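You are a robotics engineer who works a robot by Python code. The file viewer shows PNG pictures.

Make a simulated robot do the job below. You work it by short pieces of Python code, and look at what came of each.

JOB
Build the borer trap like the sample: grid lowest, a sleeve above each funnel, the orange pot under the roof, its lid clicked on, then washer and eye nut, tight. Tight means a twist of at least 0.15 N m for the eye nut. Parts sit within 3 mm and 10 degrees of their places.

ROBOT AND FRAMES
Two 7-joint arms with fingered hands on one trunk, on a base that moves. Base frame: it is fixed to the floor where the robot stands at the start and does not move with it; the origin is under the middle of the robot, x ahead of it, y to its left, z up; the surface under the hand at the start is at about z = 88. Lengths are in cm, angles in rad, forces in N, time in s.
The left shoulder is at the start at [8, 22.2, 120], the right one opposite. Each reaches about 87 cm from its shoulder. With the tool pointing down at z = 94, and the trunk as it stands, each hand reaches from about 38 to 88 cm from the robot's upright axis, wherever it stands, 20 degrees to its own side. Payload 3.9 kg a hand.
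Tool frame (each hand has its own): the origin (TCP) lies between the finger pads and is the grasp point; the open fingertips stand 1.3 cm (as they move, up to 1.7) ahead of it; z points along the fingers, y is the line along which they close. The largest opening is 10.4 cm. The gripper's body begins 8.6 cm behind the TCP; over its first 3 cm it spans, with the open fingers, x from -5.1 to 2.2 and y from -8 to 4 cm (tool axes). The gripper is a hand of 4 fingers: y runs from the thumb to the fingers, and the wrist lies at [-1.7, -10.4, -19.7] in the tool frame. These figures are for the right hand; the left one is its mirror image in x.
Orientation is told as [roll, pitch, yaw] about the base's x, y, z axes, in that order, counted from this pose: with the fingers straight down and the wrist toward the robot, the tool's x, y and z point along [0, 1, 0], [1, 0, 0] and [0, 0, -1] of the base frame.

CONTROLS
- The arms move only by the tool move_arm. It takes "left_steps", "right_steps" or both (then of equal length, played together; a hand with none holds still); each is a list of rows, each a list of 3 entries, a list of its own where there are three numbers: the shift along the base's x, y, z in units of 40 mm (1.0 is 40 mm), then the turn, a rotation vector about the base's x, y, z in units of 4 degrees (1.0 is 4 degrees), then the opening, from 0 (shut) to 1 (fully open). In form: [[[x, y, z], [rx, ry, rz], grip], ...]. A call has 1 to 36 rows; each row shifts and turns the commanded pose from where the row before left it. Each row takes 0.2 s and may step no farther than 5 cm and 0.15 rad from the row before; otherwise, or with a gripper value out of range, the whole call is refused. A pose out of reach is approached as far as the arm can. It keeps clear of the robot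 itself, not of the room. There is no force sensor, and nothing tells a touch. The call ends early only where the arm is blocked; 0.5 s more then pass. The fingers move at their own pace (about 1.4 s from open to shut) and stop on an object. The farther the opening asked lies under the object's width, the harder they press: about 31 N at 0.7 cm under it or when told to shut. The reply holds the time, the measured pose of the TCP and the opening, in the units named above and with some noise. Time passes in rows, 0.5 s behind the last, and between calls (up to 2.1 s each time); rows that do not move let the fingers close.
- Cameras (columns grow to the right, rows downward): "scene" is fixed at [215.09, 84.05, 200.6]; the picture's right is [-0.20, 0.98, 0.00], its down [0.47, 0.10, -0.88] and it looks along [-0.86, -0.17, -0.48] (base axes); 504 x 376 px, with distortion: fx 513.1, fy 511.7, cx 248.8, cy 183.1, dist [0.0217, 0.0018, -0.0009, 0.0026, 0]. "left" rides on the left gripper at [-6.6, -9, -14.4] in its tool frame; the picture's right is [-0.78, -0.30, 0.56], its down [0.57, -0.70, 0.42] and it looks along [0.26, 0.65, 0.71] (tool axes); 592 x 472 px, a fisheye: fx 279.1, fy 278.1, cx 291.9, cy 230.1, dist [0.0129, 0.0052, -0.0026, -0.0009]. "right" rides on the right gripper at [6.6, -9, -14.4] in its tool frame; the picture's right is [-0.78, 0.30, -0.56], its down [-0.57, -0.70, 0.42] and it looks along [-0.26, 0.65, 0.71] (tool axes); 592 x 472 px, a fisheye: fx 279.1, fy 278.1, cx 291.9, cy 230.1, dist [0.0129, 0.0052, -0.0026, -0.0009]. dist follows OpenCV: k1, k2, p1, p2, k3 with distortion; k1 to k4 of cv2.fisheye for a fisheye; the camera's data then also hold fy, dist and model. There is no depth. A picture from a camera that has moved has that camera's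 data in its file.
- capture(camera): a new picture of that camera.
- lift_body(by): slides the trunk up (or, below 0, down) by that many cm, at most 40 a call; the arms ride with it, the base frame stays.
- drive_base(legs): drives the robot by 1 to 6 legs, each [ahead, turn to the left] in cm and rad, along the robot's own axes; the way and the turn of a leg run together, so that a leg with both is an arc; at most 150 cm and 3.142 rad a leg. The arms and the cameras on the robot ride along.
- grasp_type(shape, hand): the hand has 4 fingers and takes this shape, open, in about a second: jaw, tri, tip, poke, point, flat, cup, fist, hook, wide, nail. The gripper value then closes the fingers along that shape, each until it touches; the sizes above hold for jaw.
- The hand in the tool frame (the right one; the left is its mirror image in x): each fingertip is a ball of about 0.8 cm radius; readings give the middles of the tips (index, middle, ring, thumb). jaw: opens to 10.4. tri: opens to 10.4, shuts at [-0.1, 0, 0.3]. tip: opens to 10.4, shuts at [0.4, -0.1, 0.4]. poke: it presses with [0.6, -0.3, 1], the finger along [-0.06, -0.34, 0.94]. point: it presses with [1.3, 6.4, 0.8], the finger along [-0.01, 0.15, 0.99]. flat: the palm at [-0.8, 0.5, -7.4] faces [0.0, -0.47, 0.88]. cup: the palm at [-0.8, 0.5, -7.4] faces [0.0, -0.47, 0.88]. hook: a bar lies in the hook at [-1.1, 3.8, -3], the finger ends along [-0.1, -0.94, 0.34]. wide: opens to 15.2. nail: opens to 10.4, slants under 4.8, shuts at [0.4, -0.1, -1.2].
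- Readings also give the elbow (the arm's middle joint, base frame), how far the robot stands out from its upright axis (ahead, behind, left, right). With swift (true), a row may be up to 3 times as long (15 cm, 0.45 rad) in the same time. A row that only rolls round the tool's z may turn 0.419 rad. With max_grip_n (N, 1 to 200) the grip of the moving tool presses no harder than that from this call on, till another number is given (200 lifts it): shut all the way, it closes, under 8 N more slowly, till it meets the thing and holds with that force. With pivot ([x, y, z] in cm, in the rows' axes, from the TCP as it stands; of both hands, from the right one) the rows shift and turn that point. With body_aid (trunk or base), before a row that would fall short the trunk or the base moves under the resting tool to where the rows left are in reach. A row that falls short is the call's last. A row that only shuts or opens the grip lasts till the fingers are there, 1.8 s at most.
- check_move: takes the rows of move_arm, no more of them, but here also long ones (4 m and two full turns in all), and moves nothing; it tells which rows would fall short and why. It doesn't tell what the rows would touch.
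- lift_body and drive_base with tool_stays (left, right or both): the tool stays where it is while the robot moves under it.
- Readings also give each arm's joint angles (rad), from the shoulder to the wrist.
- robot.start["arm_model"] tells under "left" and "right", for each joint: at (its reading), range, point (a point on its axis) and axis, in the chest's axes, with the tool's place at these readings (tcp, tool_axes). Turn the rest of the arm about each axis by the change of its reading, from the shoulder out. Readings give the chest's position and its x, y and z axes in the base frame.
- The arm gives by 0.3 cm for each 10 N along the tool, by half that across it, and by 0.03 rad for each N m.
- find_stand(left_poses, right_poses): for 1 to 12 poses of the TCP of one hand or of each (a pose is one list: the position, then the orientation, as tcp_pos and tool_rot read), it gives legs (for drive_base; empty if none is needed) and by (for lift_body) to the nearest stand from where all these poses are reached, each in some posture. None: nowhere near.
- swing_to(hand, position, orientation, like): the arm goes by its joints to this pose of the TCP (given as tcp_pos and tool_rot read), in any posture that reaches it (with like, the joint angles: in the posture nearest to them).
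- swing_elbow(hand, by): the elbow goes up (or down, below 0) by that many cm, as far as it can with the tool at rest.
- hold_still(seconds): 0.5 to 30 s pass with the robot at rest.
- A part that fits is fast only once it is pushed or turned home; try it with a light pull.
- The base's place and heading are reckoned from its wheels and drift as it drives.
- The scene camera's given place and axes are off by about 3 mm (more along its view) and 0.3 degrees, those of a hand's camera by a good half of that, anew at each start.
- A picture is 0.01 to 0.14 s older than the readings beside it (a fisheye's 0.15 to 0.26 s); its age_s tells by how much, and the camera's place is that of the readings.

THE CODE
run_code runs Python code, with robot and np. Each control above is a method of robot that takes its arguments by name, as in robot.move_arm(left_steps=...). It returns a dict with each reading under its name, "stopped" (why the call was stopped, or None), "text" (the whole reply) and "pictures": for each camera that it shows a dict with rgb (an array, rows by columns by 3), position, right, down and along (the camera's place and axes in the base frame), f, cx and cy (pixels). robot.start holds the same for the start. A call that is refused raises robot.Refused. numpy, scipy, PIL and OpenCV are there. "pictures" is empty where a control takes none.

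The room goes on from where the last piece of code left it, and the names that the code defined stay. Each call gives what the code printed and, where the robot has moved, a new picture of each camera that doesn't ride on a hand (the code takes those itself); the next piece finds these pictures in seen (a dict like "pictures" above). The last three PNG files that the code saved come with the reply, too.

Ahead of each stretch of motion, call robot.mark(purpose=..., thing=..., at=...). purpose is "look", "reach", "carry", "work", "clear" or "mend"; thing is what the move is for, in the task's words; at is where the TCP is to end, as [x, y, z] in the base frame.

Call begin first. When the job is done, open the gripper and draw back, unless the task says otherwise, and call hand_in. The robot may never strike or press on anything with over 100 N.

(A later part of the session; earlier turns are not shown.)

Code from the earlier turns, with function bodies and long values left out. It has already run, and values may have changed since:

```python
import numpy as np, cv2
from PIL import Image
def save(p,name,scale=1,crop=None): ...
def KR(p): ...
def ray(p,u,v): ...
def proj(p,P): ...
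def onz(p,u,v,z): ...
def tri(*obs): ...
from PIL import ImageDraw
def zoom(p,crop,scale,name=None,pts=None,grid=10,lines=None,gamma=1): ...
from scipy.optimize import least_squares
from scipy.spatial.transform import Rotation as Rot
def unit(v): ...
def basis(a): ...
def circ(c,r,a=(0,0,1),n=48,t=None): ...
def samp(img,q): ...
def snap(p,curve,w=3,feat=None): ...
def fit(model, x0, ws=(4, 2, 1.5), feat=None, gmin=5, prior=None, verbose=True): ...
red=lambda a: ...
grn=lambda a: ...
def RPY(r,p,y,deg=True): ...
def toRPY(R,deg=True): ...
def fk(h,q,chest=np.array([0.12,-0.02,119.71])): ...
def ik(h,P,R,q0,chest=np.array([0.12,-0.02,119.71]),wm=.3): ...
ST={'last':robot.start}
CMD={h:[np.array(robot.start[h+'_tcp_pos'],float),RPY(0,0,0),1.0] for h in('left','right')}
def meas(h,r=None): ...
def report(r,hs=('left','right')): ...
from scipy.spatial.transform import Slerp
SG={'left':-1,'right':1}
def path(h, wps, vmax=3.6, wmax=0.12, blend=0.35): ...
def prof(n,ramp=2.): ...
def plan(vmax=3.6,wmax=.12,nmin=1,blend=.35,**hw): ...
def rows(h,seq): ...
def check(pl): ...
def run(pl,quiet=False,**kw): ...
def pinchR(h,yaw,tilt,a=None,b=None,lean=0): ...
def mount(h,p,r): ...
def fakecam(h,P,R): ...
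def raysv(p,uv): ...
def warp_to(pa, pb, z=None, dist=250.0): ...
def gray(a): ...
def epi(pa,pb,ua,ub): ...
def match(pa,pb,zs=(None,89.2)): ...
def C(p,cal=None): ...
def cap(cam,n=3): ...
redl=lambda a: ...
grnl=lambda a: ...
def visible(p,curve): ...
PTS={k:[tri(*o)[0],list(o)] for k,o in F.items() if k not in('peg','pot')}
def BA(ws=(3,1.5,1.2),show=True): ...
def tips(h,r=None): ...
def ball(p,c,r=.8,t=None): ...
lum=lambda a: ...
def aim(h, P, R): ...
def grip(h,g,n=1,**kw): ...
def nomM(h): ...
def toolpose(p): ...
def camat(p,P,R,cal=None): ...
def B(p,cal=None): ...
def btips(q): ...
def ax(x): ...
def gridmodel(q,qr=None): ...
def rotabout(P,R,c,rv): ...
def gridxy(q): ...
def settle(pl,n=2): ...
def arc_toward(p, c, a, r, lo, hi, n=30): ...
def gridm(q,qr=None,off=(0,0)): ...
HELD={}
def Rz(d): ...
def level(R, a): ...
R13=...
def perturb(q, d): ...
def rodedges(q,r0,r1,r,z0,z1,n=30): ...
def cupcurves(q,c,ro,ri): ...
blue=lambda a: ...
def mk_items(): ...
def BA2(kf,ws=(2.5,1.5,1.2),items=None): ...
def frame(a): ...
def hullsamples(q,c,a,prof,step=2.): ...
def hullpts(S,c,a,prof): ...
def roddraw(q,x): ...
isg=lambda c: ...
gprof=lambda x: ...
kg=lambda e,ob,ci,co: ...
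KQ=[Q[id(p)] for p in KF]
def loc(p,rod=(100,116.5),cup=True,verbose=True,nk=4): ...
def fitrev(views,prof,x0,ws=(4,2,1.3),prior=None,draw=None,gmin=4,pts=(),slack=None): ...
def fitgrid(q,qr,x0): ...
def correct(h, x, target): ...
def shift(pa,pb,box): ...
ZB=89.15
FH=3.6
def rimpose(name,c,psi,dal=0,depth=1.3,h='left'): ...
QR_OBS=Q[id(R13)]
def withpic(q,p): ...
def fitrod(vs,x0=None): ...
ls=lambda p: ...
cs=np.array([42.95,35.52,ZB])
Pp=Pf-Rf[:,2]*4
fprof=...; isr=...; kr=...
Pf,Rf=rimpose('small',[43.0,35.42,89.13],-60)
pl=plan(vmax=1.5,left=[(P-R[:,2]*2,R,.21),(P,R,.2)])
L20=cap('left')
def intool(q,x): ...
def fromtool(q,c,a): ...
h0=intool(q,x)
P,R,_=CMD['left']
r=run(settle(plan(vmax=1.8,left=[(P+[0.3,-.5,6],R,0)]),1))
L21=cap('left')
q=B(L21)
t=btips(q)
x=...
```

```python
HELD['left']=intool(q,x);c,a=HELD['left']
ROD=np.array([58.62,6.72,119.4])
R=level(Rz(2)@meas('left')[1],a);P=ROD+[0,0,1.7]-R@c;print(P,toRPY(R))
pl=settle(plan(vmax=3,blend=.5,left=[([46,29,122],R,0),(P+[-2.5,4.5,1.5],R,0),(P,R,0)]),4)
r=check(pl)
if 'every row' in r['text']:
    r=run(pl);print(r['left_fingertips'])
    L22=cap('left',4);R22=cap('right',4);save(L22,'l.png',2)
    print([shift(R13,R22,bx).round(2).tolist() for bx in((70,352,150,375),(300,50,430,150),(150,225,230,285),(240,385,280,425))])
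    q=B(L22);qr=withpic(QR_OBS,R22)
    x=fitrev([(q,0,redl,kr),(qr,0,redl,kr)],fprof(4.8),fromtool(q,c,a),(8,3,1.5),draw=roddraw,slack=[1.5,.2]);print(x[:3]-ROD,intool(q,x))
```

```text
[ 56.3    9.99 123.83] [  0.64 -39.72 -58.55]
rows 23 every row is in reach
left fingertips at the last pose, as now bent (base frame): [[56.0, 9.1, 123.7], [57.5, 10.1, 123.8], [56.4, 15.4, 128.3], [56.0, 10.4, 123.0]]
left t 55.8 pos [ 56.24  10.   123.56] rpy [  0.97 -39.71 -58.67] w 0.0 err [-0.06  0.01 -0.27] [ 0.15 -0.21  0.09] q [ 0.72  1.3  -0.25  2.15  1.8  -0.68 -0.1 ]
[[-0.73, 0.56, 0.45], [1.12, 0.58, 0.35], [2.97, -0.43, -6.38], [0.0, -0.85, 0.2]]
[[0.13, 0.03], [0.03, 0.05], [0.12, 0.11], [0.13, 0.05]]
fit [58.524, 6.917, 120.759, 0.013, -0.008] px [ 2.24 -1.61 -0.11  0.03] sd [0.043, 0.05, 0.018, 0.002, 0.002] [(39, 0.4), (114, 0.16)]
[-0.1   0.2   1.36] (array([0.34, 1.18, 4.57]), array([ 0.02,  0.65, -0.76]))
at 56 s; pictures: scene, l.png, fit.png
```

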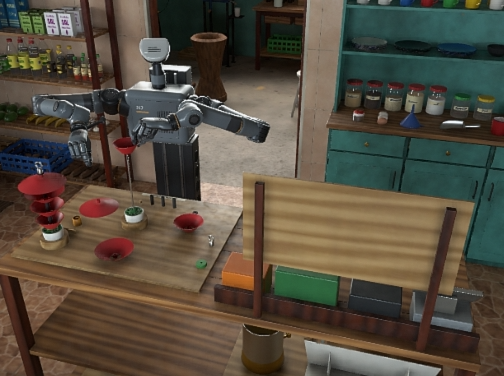

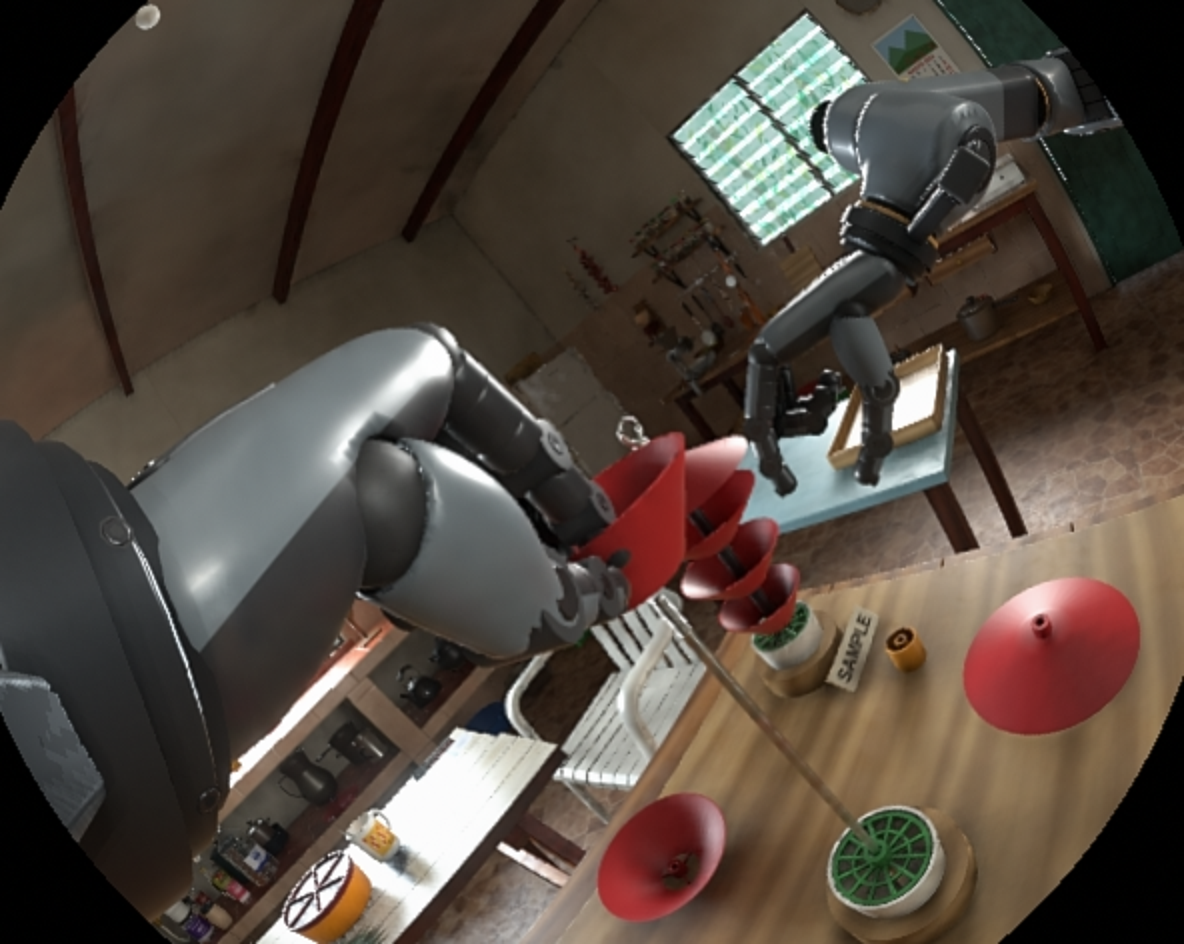

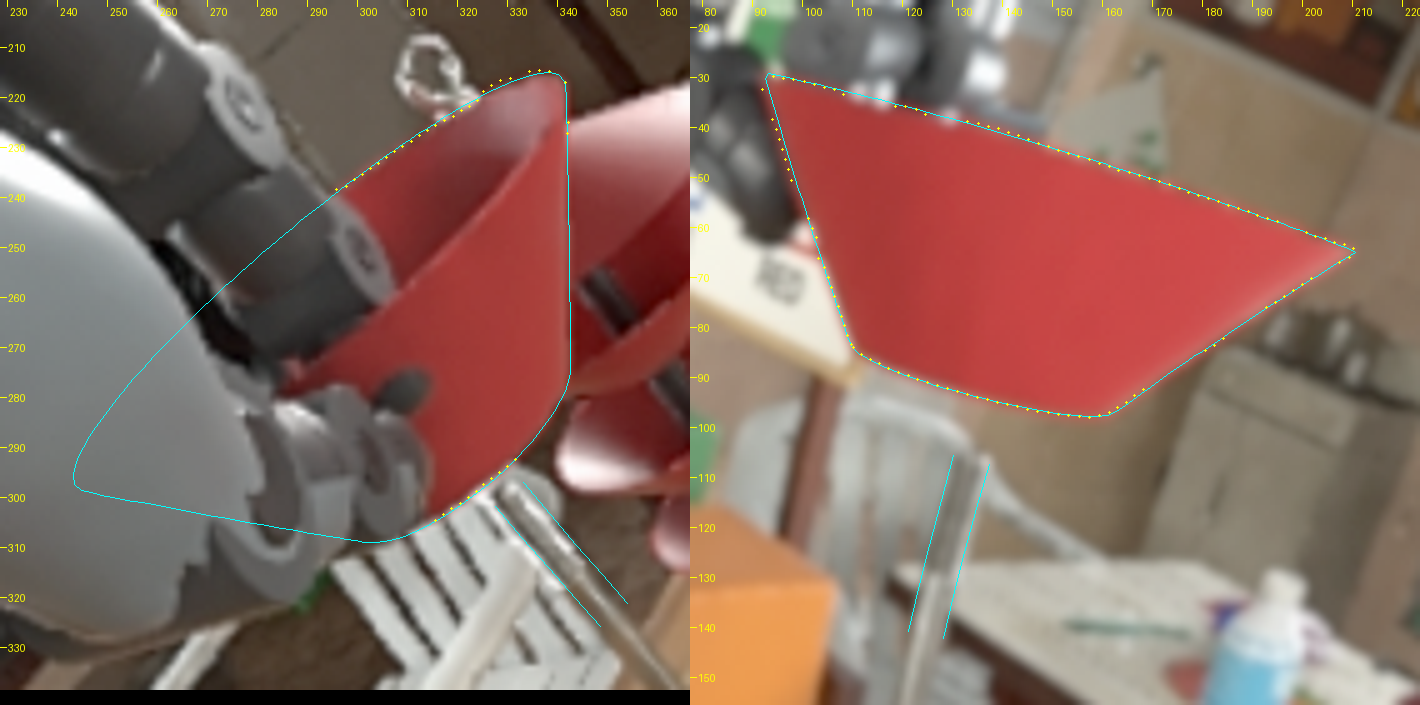

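```python
def fitboth(views,prof,x0,rodv,ws=(3,1.5,1.2),prior=None,gmin=4,pts=(),slack=1.,bias=None,extra=None,rodr=.31,name='fit.png'):
    # x=[c,ax,ay,extra...]; rodv: (picture,z0,z1). Gives the part's pose and the rod's tip in the same frame.
    x=np.array(x0,float);nx=len(x);qs=[]
    for v in list(views)+list(rodv):
        if not any(v[0] is d for d in qs):qs.append(v[0])
    qi=lambda q:[i for i,d in enumerate(qs) if d is q][0]
    nq=len(qs);bs=np.array(bias or [.15 if q['cam']=='left' else .6 for q in qs])
    x=np.r_[x,np.zeros(3*nq),ROD[:2],0,0,np.zeros(nq)];o_b=nx+2*nq;o_r=nx+3*nq
    def sh(q,x):
        o=dict(q);i=nx+2*qi(q);o['cx']=q['cx']+x[i];o['cy']=q['cy']+x[i+1];return o
    def rodc(q,x,z0,z1,n=30):
        top=np.r_[x[o_r:o_r+2],ROD[2]];return rodedges(q,top-24*np.r_[x[o_r+2:o_r+4],1],top,rodr+x[o_r+4+qi(q)],z0,z1,n)
    for w in ws:
        O=[];OR=[]
        for q,ci,ft,keep in views:
            q=sh(q,x);S=hullsamples(q,x[:3],ax(x),prof(x)[ci]);cv=hullpts(S,x[:3],ax(x),prof(x)[ci]);e,N,g=snap(q,cv,w,ft)
            u=proj(q,cv);N=N*np.sign(((u-u.mean(0))*N).sum(1))[:,None]
            cin=samp(q['rgb'],e-2*N);cout=samp(q['rgb'],e+2*N);ob=(cv-x[:3])@frame(ax(x))
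            O.append((S,e,N,(g>gmin)&(np.hypot(e[:,0]-292,e[:,1]-230)<312)&keep(e,ob,cin,cout)))
        for q,z0,z1 in rodv:
            OR.append([snap(sh(q,x),c,min(w,2.)) for c in [e_ for e_ in rodc(q,x,z0,z1)]])
        def parts(x):
            a=[(((proj(sh(v[0],x),hullpts(S,x[:3],ax(x),prof(x)[v[1]]))-e)*N).sum(1)+x[o_b+qi(v[0])])[ok] for v,(S,e,N,ok) in zip(views,O)]
            b=[((proj(sh(q,x),c)-e)*N).sum(1)[g>4] for (q,z0,z1),ob in zip(rodv,OR) for c,(e,N,g) in zip(rodc(q,x,z0,z1),ob)]
            return a+b
        def res(x):
            r=np.concatenate(parts(x))/.25;r=np.sign(r)*np.sqrt(2.25*np.log1p(r*r/2.25))*.6
            o=[r,x[nx:o_b]/slack,x[o_b:o_r]/bs,x[o_r+2:o_r+4]/.005,x[o_r+4:]/.02,(x[o_r:o_r+2]-ROD[:2])/.3]+[(proj(sh(q,x),x[:3]+ax(x)*(h(x) if callable(h) else h))-[u,v])/sg for q,h,u,v,sg in pts]
            return np.concatenate(o+([np.atleast_1d(prior(x))] if prior else []))
        r=least_squares(res,x);x=r.x
    Cv=np.linalg.pinv(r.jac.T@r.jac);so=[np.sqrt(Cv[i,i]+Cv[o_r+i,o_r+i]-2*Cv[i,o_r+i]) for i in(0,1)]
    rod=np.r_[x[o_r:o_r+2],ROD[2]]
    print('part',np.round(x[:nx],3).tolist(),'px',x[nx:o_b],'bias',x[o_b:o_r],'rod',np.round(x[o_r:],3).tolist(),[(len(v),round(float(np.median(abs(v))),2)) for v in parts(x) if len(v)])
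    print('OFFSET',x[:3]-rod,'sd',np.array(so),'tilt deg',np.degrees(x[3:5]))
    ims=[]
    for q0 in qs:
        q=sh(q0,x);cvs=[hullpts(hullsamples(q,x[:3],ax(x),pf),x[:3],ax(x),pf) for pf in prof(x)];cvs=[np.r_[c,c[:1]] for c in cvs]
        cvs+=rodc(q0,x,ROD[2]-7,ROD[2],8)+(extra(q,x) if extra else [])
        u=np.concatenate([proj(q,c) for c in cvs]);lo=np.maximum(u.min(0)-14,0).astype(int);hi=np.minimum(u.max(0)+14,q['rgb'].shape[1::-1]).astype(int)
        sc=int(max(2,min(12,1000//max(hi-lo),800//(hi-lo)[0])))
        im=zoom(q,(lo[0],lo[1],hi[0],hi[1]),sc,lines=cvs,gamma=.7);d=ImageDraw.Draw(im)
        E=[e[ok] for v,(S,e,N,ok) in zip(views,O) if v[0] is q0]+[e[g>4] for v,ob in zip(rodv,OR) if v[0] is q0 for e,N,g in ob]
        for uu in np.concatenate(E):X,Y=(uu-lo+.5)*sc;d.ellipse([X-1,Y-1,X+1,Y+1],fill='yellow')
        ims.append(im)
    out=Image.new('RGB',(sum(i.width for i in ims),max(i.height for i in ims)));o=0
    for i in ims:out.paste(i,(o,0));o+=i.width
    out.save(name)
    return x[:nx],rod
krl=lambda e,ob,ci,co:isr(ci)&(MASK2['left'][e[:,1].round().astype(int).clip(0,471),e[:,0].round().astype(int).clip(0,591)]>0)
HM2=np.zeros((472,592),np.uint8);cv2.fillPoly(HM2,[np.array([(0,195),(50,205),(130,175),(220,152),(285,205),(296,240),(310,262),(316,300),(312,320),(240,340),(130,400),(100,472),(0,472)])],1)
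MASK2={'left':1-HM2,'right':1-HM2[:,::-1]}
def fitfun(q,qr,Rr,x0,zr=(107,117)):
    return fitboth([(q,0,None,krl),(qr,0,redl,kr)],lambda x:[[(x[5],0),(x[6],x[7])]],np.r_[x0[:5],2.2,Rr,FH],[(q,*zr),(qr,*zr)],prior=lambda x:(x[5:8]-[2.2,Rr,FH])/.02)
q=loc(L22,rod=None,cup=False)
x,rod=fitfun(q,qr,4.8,x)
```

```text
loc left [ 0.01  0.2  -0.02 -0.08  0.24 -0.09] sd [0.02 0.03 0.03 0.04 0.03 0.02] [(52, 0.28), (59, 0.07), (27, 0.29), (29, 0.25), (10, 0.18), (30, 0.2), (7, 0.25)]
part [58.479, 6.842, 120.696, 0.013, -0.002, 2.182, 4.811, 3.587] px [ 0.67  0.55  0.01 -0.89] bias [-0.07 -0.01] rod [58.665, 6.667, -0.001, 0.0, -0.008, -0.058] [(77, 0.16), (119, 0.17), (30, 0.06), (25, 0.15), (29, 0.13), (24, 0.24)]
OFFSET [-0.19  0.17  1.3 ] sd [0.02 0.03] tilt deg [ 0.76 -0.13]
at 56 s; pictures: fit.png
```

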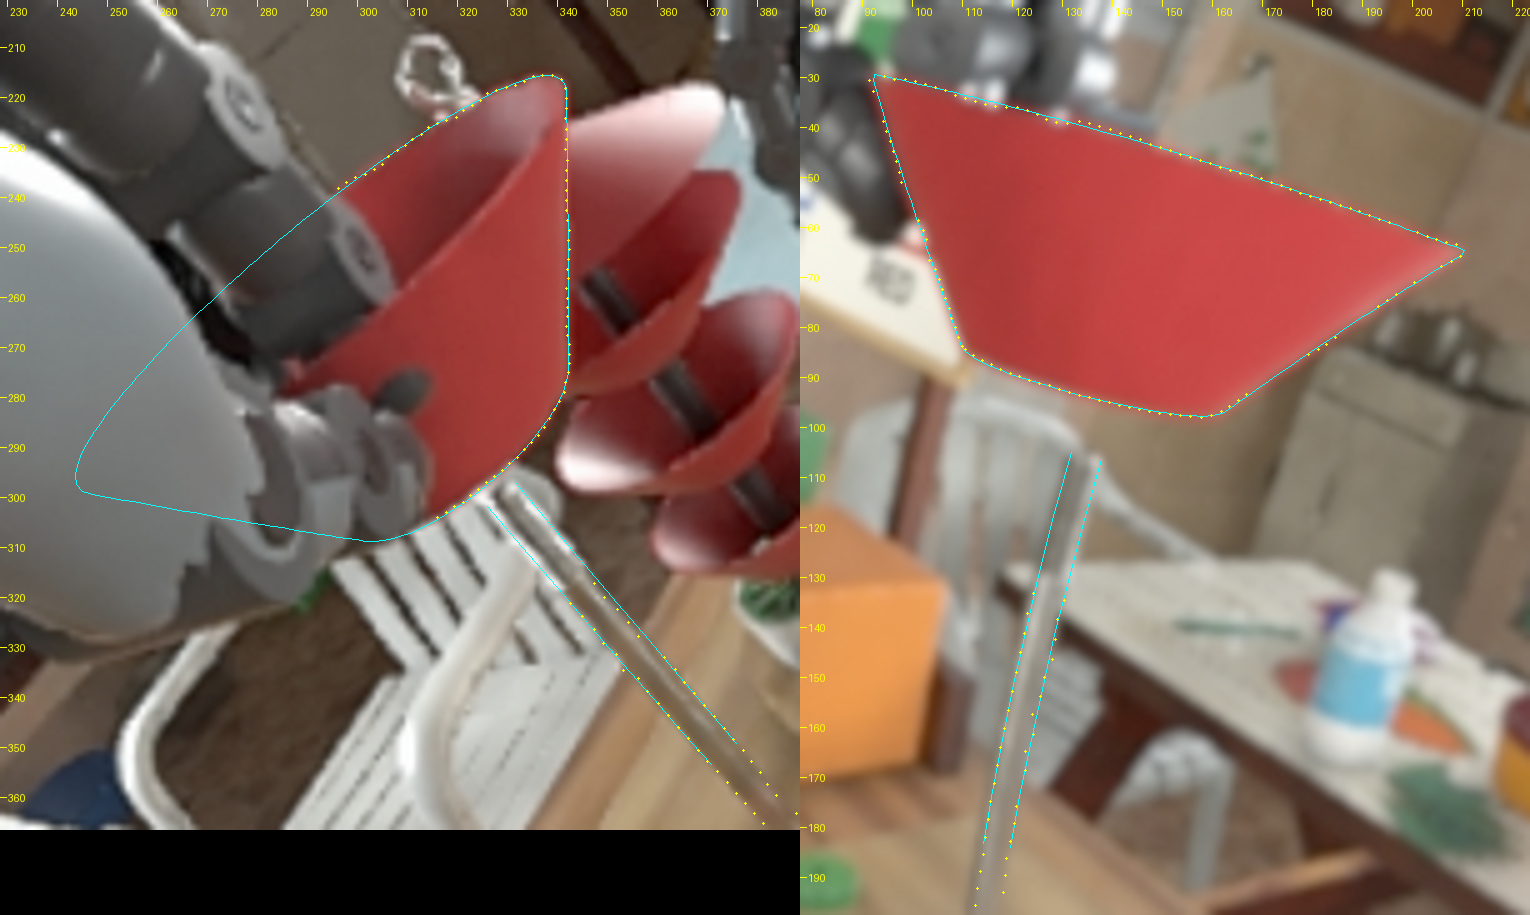

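```python
def strip(qs,c,z0=109,z1=123,hw=2.5,sc=70,marks=(.3,),name='strip.png',gamma=.75,parts=None):
    ims=[]
    for q in qs:
        d=np.r_[c[:2]-q['position'][:2],0];s=unit(np.cross(d,[0,0,1.]))
        Z,Lt=np.meshgrid(np.arange(z1,z0,-1/sc),np.arange(-hw,hw,1/sc),indexing='ij')
        X=np.r_[c[:2],0]+Lt[...,None]*s+Z[...,None]*np.array([0,0,1.])
        u=proj(q,X.reshape(-1,3)).reshape(*Z.shape,2).astype(np.float32)
        a=cv2.remap(q['rgb'],u[...,0],u[...,1],cv2.INTER_CUBIC);im=Image.fromarray((255*(a/255.)**gamma).astype(np.uint8));dr=ImageDraw.Draw(im)
        for m in marks:
            for sg in(-1,1):
                for y in range(0,im.height,24):dr.line([(hw+sg*m)*sc,y,(hw+sg*m)*sc,y+5],fill='cyan')
        for z in range(int(np.ceil(z0)),int(z1)+1):dr.line([0,(z1-z)*sc,8,(z1-z)*sc],fill='yellow');dr.text((10,(z1-z)*sc-5),str(z),fill='yellow')
        dr.text((40,2),'%s right=(%.2f,%.2f)'%(q['cam'],s[0],s[1]),fill='yellow');ims.append(im)
    out=Image.new('RGB',(sum(i.width+4 for i in ims),ims[0].height));o=0
    for i in ims:out.paste(i,(o,0));o+=i.width+4
    out.save(name)
strip([q,qr,withpic(QR_OBS,R13)],np.array([58.67,6.66]),hw=2.8)
```

```text
at 56 s; pictures: strip.png
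```

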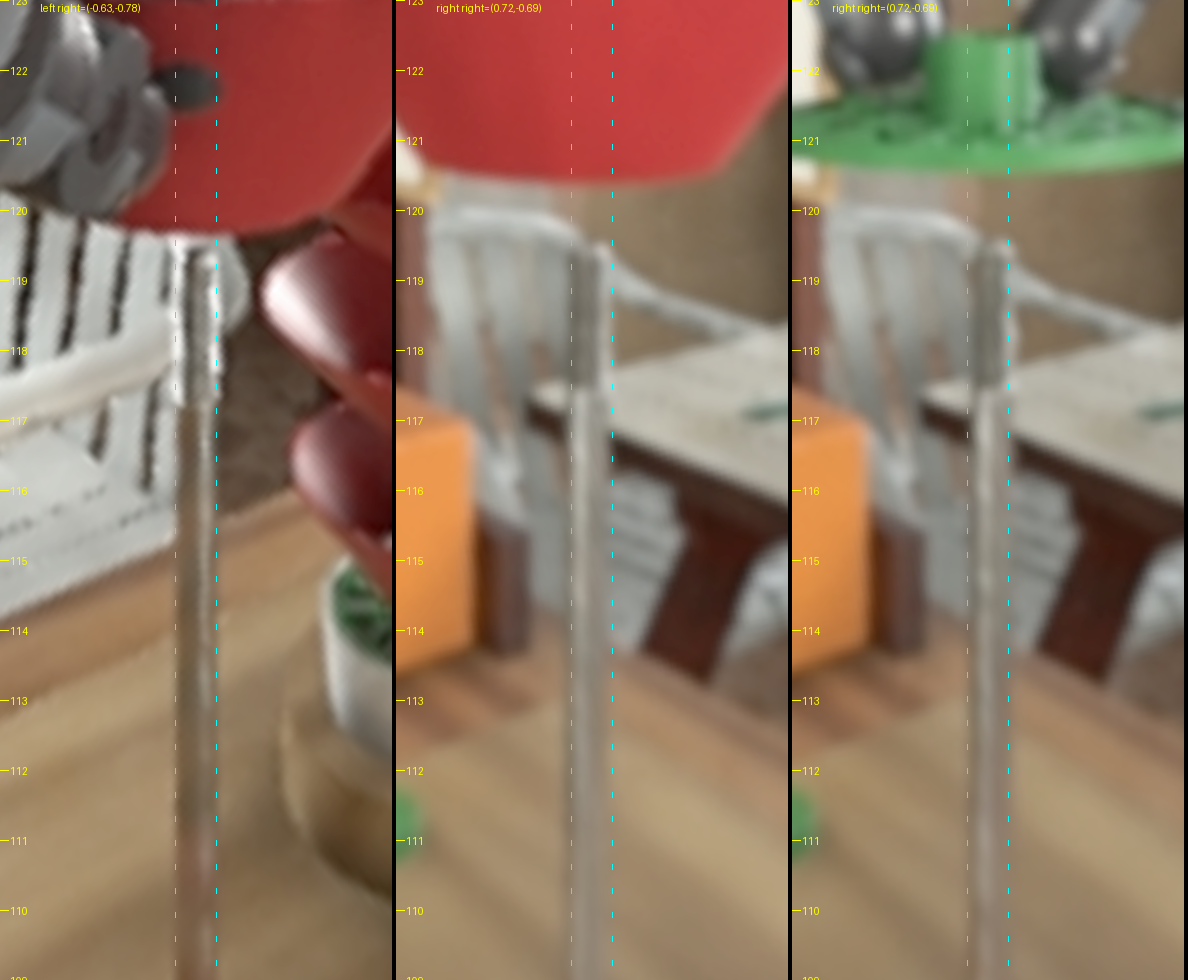

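```python
rod=rod+[-.02,.02,0];ROD[:2]=rod[:2]
P,R=correct('left',x,rod+[0,0,.55])
r=run(settle(plan(vmax=.5,left=[(P,R,0)]),3))
L23=cap('left',4);R23=cap('right',4);q=B(L23);qr=withpic(QR_OBS,R23)
x,rod=fitfun(q,qr,4.8,np.r_[rod+[0,0,.55],0,0])
strip([q,qr],rod,hw=3,marks=(.3,2.2))
```

```text
left t 57.3 pos [ 56.35   9.89 122.98] rpy [  1.38 -39.94 -59.19] w 0.0 err [-0.08  0.05 -0.07] [ 0.25  0.16 -0.17] q [ 0.72  1.29 -0.26  2.15  1.79 -0.67 -0.11]
part [58.639, 6.675, 120.137, 0.005, -0.01, 2.191, 4.808, 3.593] px [ 0.22 -0.03  0.02 -0.7 ] bias [ 0.01 -0.26] rod [58.617, 6.639, -0.003, -0.001, -0.027, -0.062] [(77, 0.22), (105, 0.19), (30, 0.1), (28, 0.4), (25, 0.15), (24, 0.3)]
OFFSET [0.02 0.04 0.74] sd [0.03 0.03] tilt deg [ 0.29 -0.6 ]
at 57 s; pictures: scene, fit.png, strip.png
```

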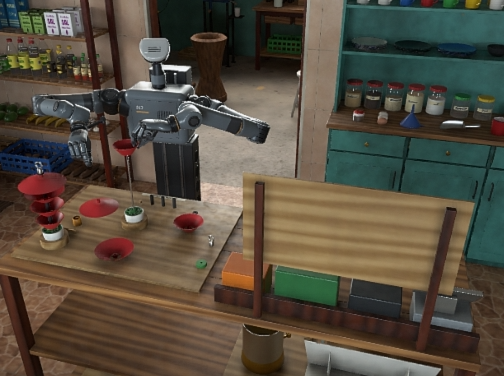

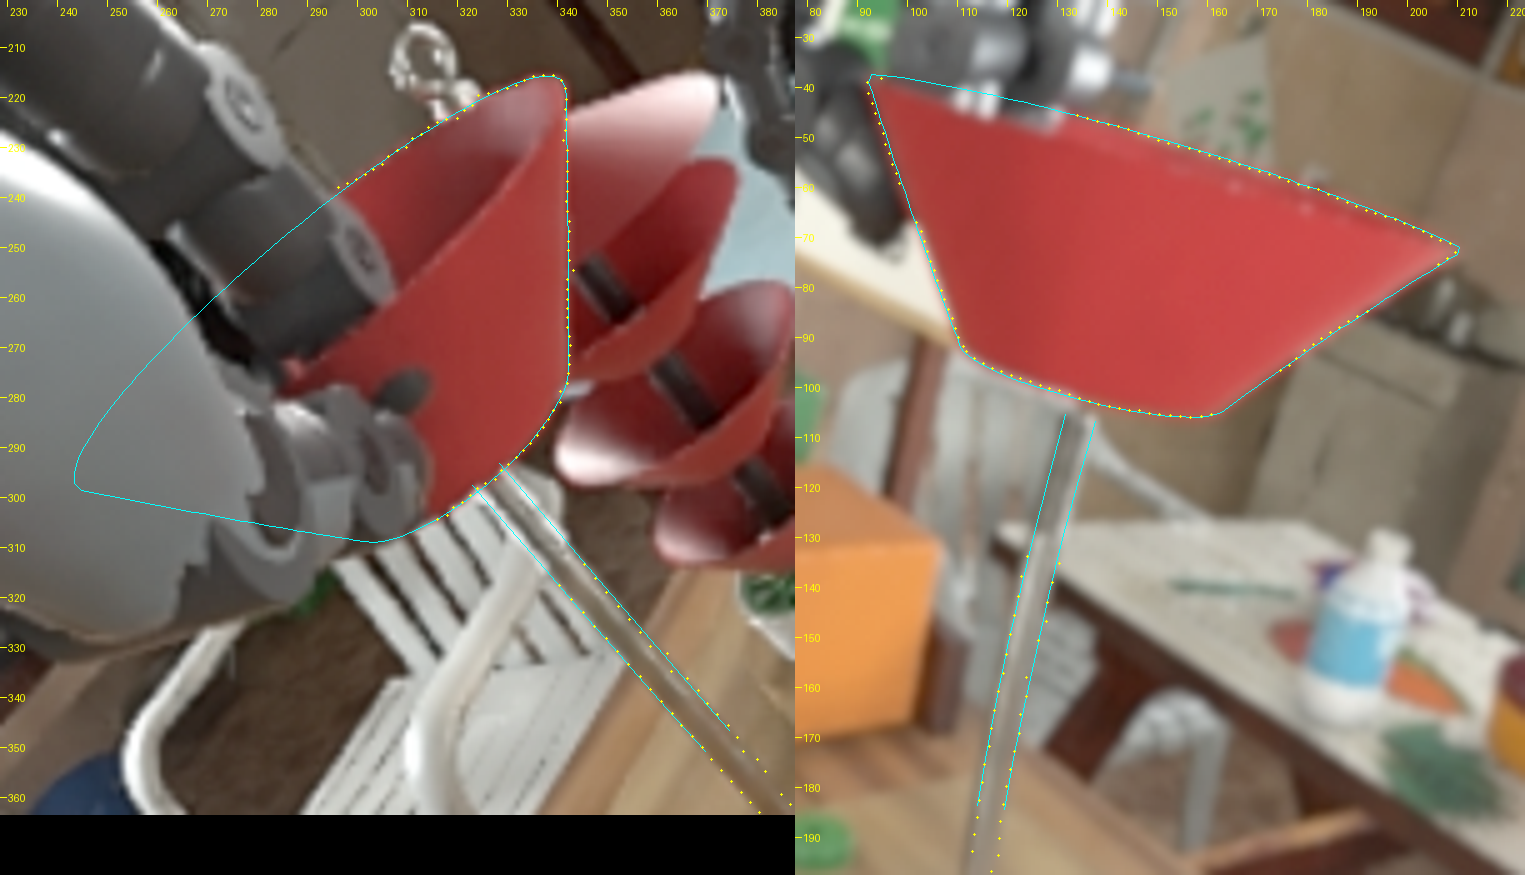

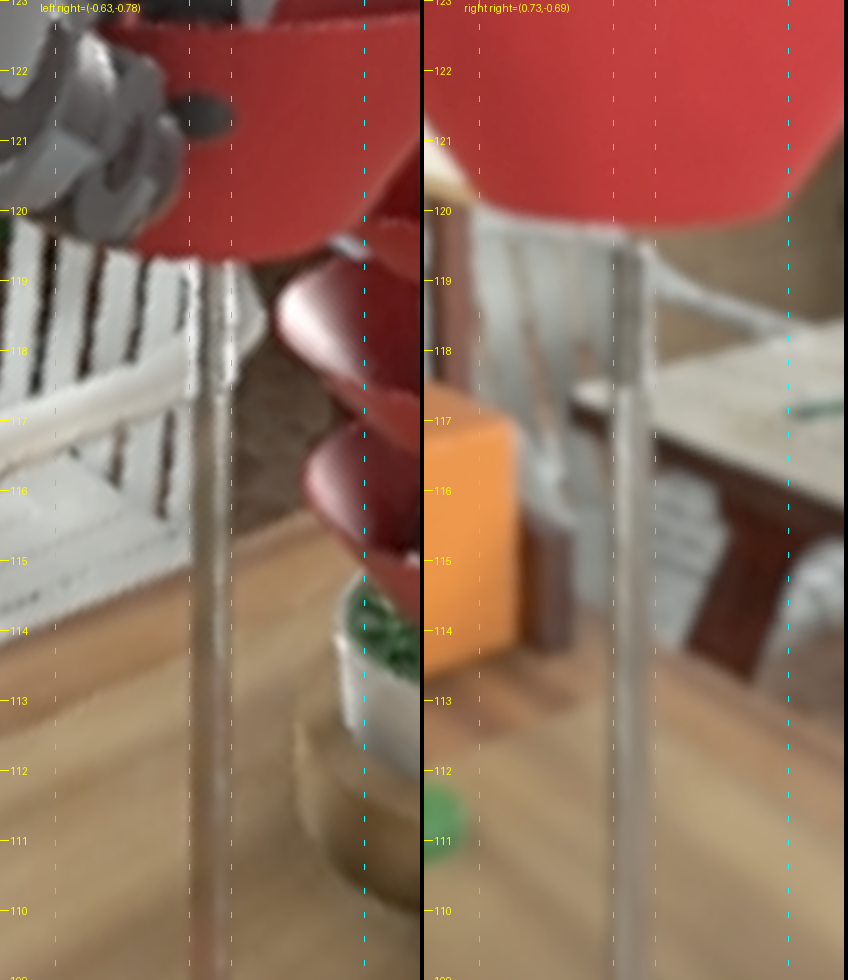

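```python
def sink(h,dz,d=(0,0),step=.4,hold=1,**kw):
    P,R,g=CMD[h];P1=P+[d[0],d[1],0];n=int(np.ceil(dz/step))
    return run({h:[(P1-[0,0,dz*k/n],R,g) for k in range(1,n+1)]+[(P1-[0,0,dz],R,g)]*hold},**kw)
r=sink('left',2.8,(-.03,-.02))
L24=cap('left',4);R24=cap('right',4);q=B(L24);qr=withpic(QR_OBS,R24)
x,rod=fitfun(q,qr,4.8,np.r_[rod+[0,0,-2.05],0,0],zr=(105,115))
```

```text
left t 59.0 pos [ 56.39   9.9  120.13] rpy [  1.38 -39.94 -59.19] w 0.0 err [-0.01  0.08 -0.12] [ 0.25  0.16 -0.17] q [ 0.65  1.29 -0.27  2.18  1.77 -0.62 -0.15]
part [58.678, 6.729, 117.497, -0.002, -0.025, 2.189, 4.823, 3.575] px [ 0.96  0.48  0.32 -1.03] bias [ 0.04 -0.5 ] rod [58.66, 6.681, -0.001, -0.002, -0.013, -0.059] [(73, 0.13), (112, 0.2), (30, 0.07), (28, 0.59), (26, 0.14), (22, 0.22)]
OFFSET [ 0.02  0.05 -1.9 ] sd [0.03 0.03] tilt deg [-0.13 -1.4 ]
at 59 s; pictures: scene, fit.png
```

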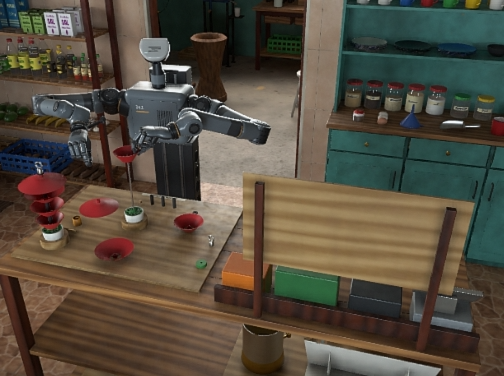

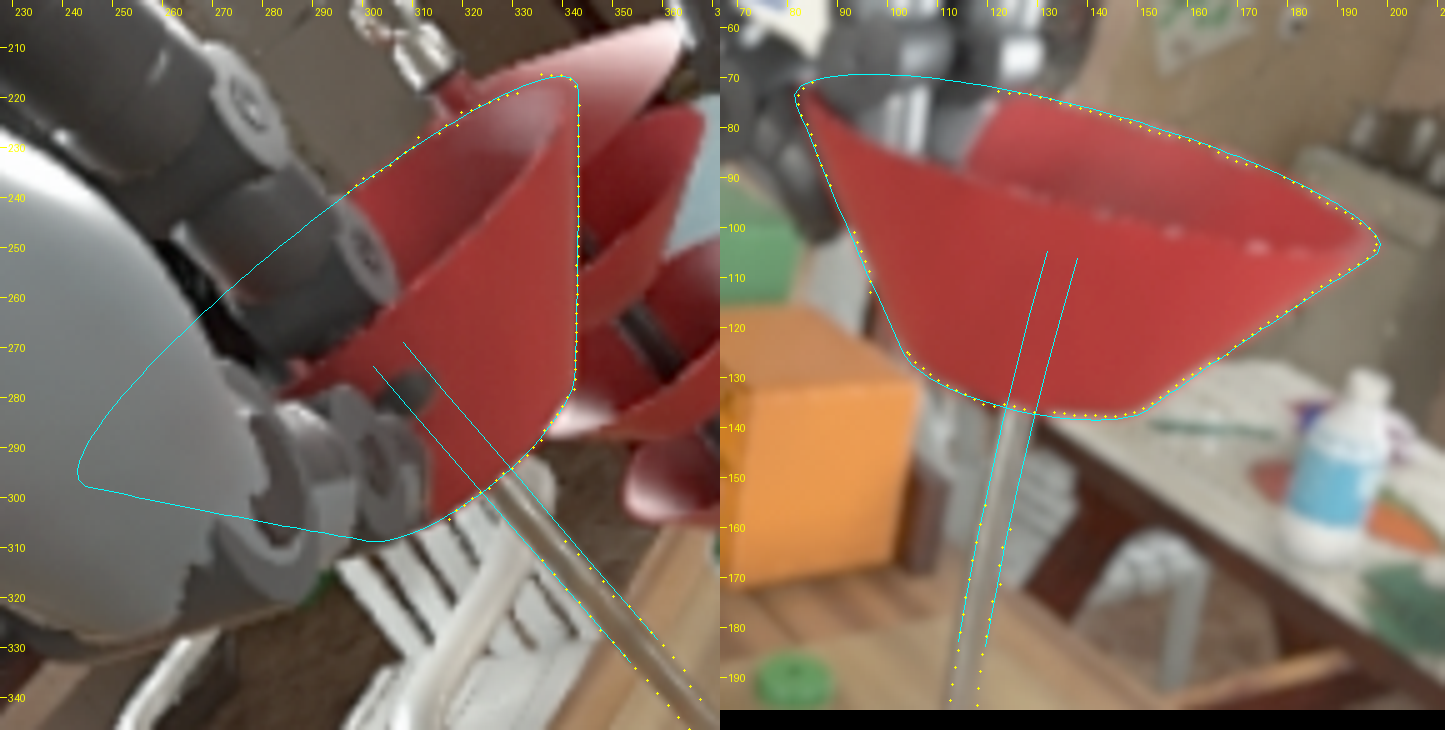

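```python
def simpath(h,seq,every=4):
    q=np.array(ST['last'][h+'_joint angles'])
    for i,(P,R,g) in enumerate(seq):
        if i%every==0 or i==len(seq)-1:
            q,e,mg=ik(h,P,R,q,wm=.1);pts=fk(h,q)[2];print(i,q,round(e,2),round(mg,2),'elb',pts[3].round(0),'wr',pts[5].round(0))
P,R,_=CMD['left'];Pn=P-[0,0,21.0]
robot.mark(purpose='carry',thing='small funnel',at=list(Pn))
pl=settle(plan(vmax=1.3,left=[(Pn,R,0)]),1);simpath('left',pl['left']);r=check(pl)
if 'every row' in r['text']:
    r=run(pl)
    L25=cap('left',3);R25=cap('right',3);q=B(L25);qr=withpic(QR_OBS,R25)
    x=fitrev([(q,0,None,krl),(qr,0,redl,kr)],fprof(4.8),np.r_[rod[:2],96.3,0,0],(5,3,1.5),draw=True,slack=[1.5,.3]);print(x[:3]-rod)
    save(L25,'l.png',2)
```

```text
0 [ 0.64  1.29 -0.27  2.18  1.77 -0.61 -0.15] 0.0 0.33 elb [ 20.  48. 116.] wr [ 47.  28. 128.]
4 [ 0.54  1.27 -0.3   2.2   1.73 -0.55 -0.22] 0.0 0.31 elb [ 19.  48. 114.] wr [ 47.  28. 124.]
8 [ 0.46  1.23 -0.34  2.2   1.69 -0.49 -0.3 ] 0.0 0.31 elb [ 18.  48. 112.] wr [ 47.  28. 119.]
12 [ 0.38  1.18 -0.39  2.18  1.67 -0.45 -0.41] 0.0 0.33 elb [ 18.  48. 110.] wr [ 47.  28. 114.]
16 [ 0.32  1.11 -0.43  2.13  1.69 -0.43 -0.55] 0.0 0.38 elb [ 17.  47. 108.] wr [ 47.  28. 109.]
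19 [ 0.31  1.09 -0.43  2.12  1.69 -0.43 -0.59] 0.0 0.39 elb [ 17.  47. 107.] wr [ 47.  28. 108.]
rows 20 every row is in reach
left fingertips at the last pose, as now bent (base frame): [[56.1, 9.0, 98.9], [57.6, 9.9, 99.0], [56.5, 15.2, 103.6], [56.1, 10.3, 98.3]]
left t 63.1 pos [56.41  9.94 98.93] rpy [  1.38 -39.94 -59.19] w 0.0 err [ 0.01  0.12 -0.32] [ 0.25  0.16 -0.17] q [ 0.32  1.1  -0.45  2.12  1.7  -0.42 -0.59]
fit [58.546, 6.795, 96.139, 0.005, -0.031] px [-0.02  0.34  0.13 -0.07] sd [0.049, 0.051, 0.054, 0.003, 0.004] [(70, 0.24), (81, 0.18)]
[ -0.11   0.11 -23.26]
at 63 s; pictures: scene, fit.png, l.png
```

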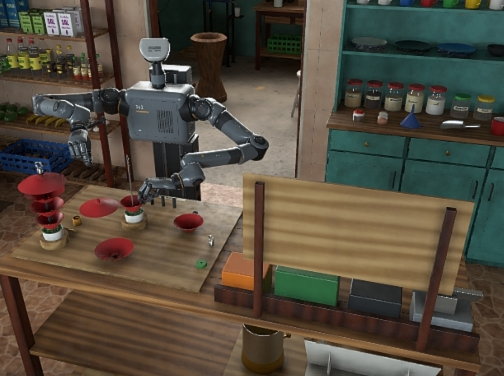

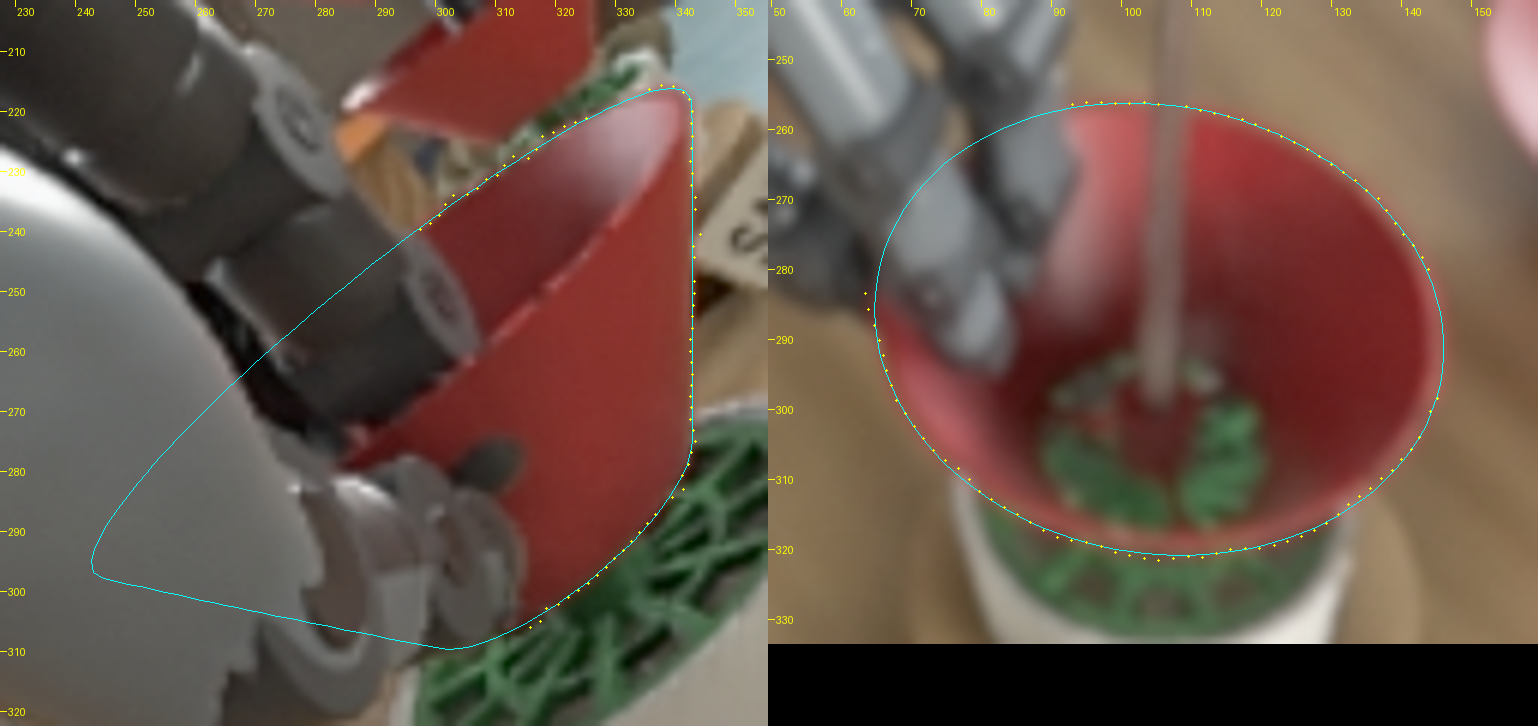

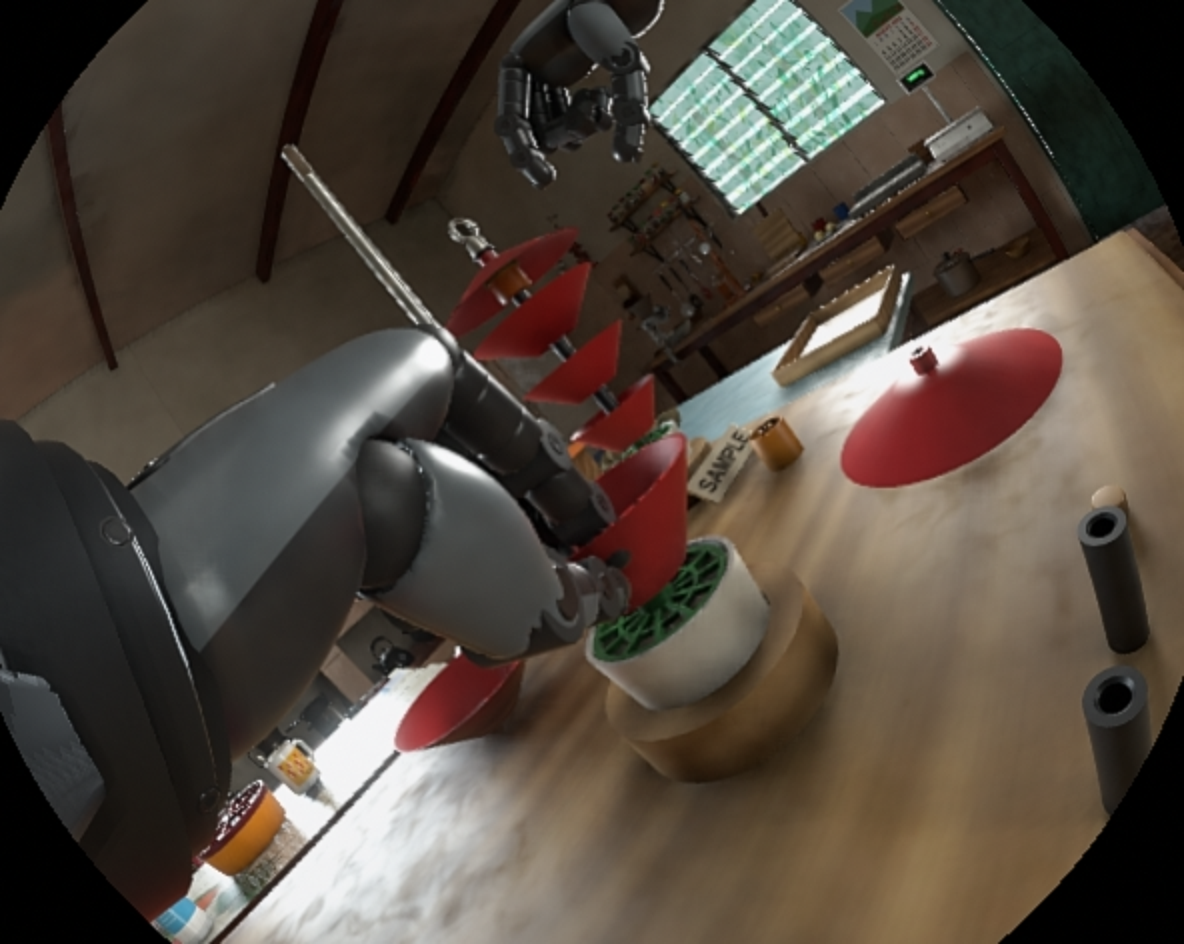

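```python
zoom(L25,(215,95,335,235),7,'b.png',gamma=.6)
NS=unit([-.40,-.13,-.905]);US=unit(np.array([-.27,.96,0])-NS*(NS@[-.27,.96,0]));MS=np.array([-.52,-.15,.45])
def pinch(h,c,yaw,n=NS,m=MS):
    mir=np.array([-SG[h],1,1]);n=unit(np.array(n)*mir);u=np.array([-.27,.96,0])*mir;u=unit(u-n*(n@u))
    R=Rz(yaw)@np.stack([u,np.cross(n,u),n],1).T;return np.array(c)-R@(np.array(m)*mir),R
SL={'s1':PTS['s1'][0].copy(),'s2':PTS['s2'][0].copy(),'s3':PTS['s3'][0].copy()}
Ps,Rs=pinch('left',SL['s1']-[0,0,1.15],-35);print(Ps,toRPY(Rs))
P,R,_=CMD['left']
W=(np.array([47.5,18,105.]),Slerp([0,1],Rot.from_matrix([R,Rs]))(.7).as_matrix())
pl=plan(vmax=3,left=[(P-R[:,2]*4.5,R,.2),(*W,.6)]);simpath('left',pl['left']+[(Ps+[0,0,3],Rs,0),(Ps,Rs,0)],3)
r=check(pl)
```

```text
[43.83 18.25 92.53] [-23.84   7.48 -20.66]
0 [ 0.3   1.11 -0.42  2.13  1.72 -0.43 -0.59] 0.0 0.38 elb [ 17.  47. 108.] wr [ 47.  29. 108.]
3 [ 0.22  1.33 -0.3   2.27  1.67 -0.44 -0.26] 0.0 0.24 elb [ 14.  50. 113.] wr [ 44.  31. 113.]
6 [ 0.16  1.55 -0.19  2.37  1.6  -0.55  0.23] 0.0 0.14 elb [ 12.  51. 119.] wr [ 41.  31. 118.]
9 [ 0.11  1.67 -0.06  2.39  1.72 -0.67  0.4 ] 0.0 0.12 elb [ 11.  51. 123.] wr [ 40.  32. 121.]
11 [ 0.11  1.45 -0.39  2.39  1.32 -0.83  0.69] 0.0 0.12 elb [ 11.  51. 116.] wr [ 40.  30. 111.]
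rows 10 every row is in reach
left fingertips at the last pose, as now bent (base frame): [[47.4, 17.1, 104.7], [48.4, 18.5, 104.1], [48.9, 23.0, 109.6], [46.7, 18.3, 104.4]]
at 63 s; pictures: scene, b.png
```

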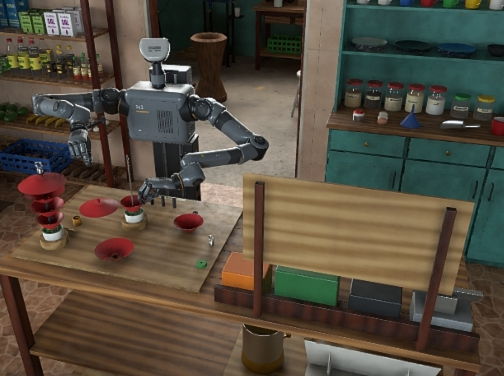

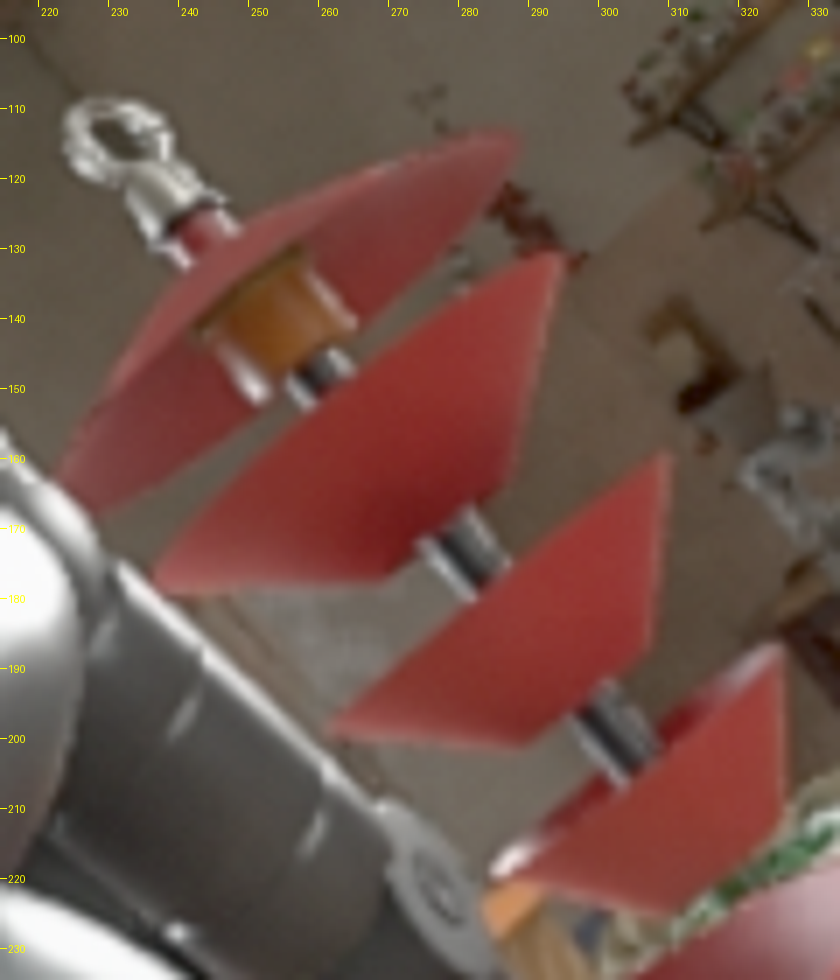

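```python
robot.mark(purpose='clear',thing='small funnel',at=list(W[0]))
pl['left']=[(P,R,.2)]+pl['left']
r=run(pl)
robot.mark(purpose='reach',thing='first sleeve',at=list(Ps))
r=robot.grasp_type(shape='tip',hand='left');ST['last']=r;CMD['left'][2]=1.
pl=settle(plan(vmax=2,wmax=.08,left=[(Ps+[0,0,2.8],Rs,.3)]),3);r=run(pl);print(r['left_fingertips'])
L26=cap('left');R26=cap('right');q=B(L26);t=btips(q)
sprof=lambda x:[[(.75,0),(.75,4.3)]]
zoom(q,(250,220,370,360),7,'a.png',gamma=.7,lines=[ball(q,t[0]),ball(q,t[3]),circ(SL['s1'],.75),circ(SL['s1']-[0,0,4.3],.75)])
zoom(R26,(50,240,160,380),6,'b.png',gamma=.8);save(L26,'l.png',2)
```

```text
left t 66.9 pos [ 47.28  17.93 104.66] rpy [-20.11  -8.19 -28.99] w 6.2 err [-0.22 -0.07 -0.34] [ 0.09 -0.05  0.24] q [ 0.2   1.81 -0.18  2.4   1.82 -0.55  0.37]
left t 70.2 pos [43.69 18.15 95.08] rpy [-23.72   7.33 -20.8 ] w 3.02 err [-0.14 -0.1  -0.25] [ 0.06 -0.18 -0.15] q [ 0.24  1.62 -0.46  2.43  1.44 -0.74  0.72]
[[-0.91, 2.23, 0.39], [1.11, -0.4, -4.55], [3.03, -0.74, -5.34], [-0.04, -2.44, 0.34]]
at 70 s; pictures: scene, a.png, b.png, l.png
```

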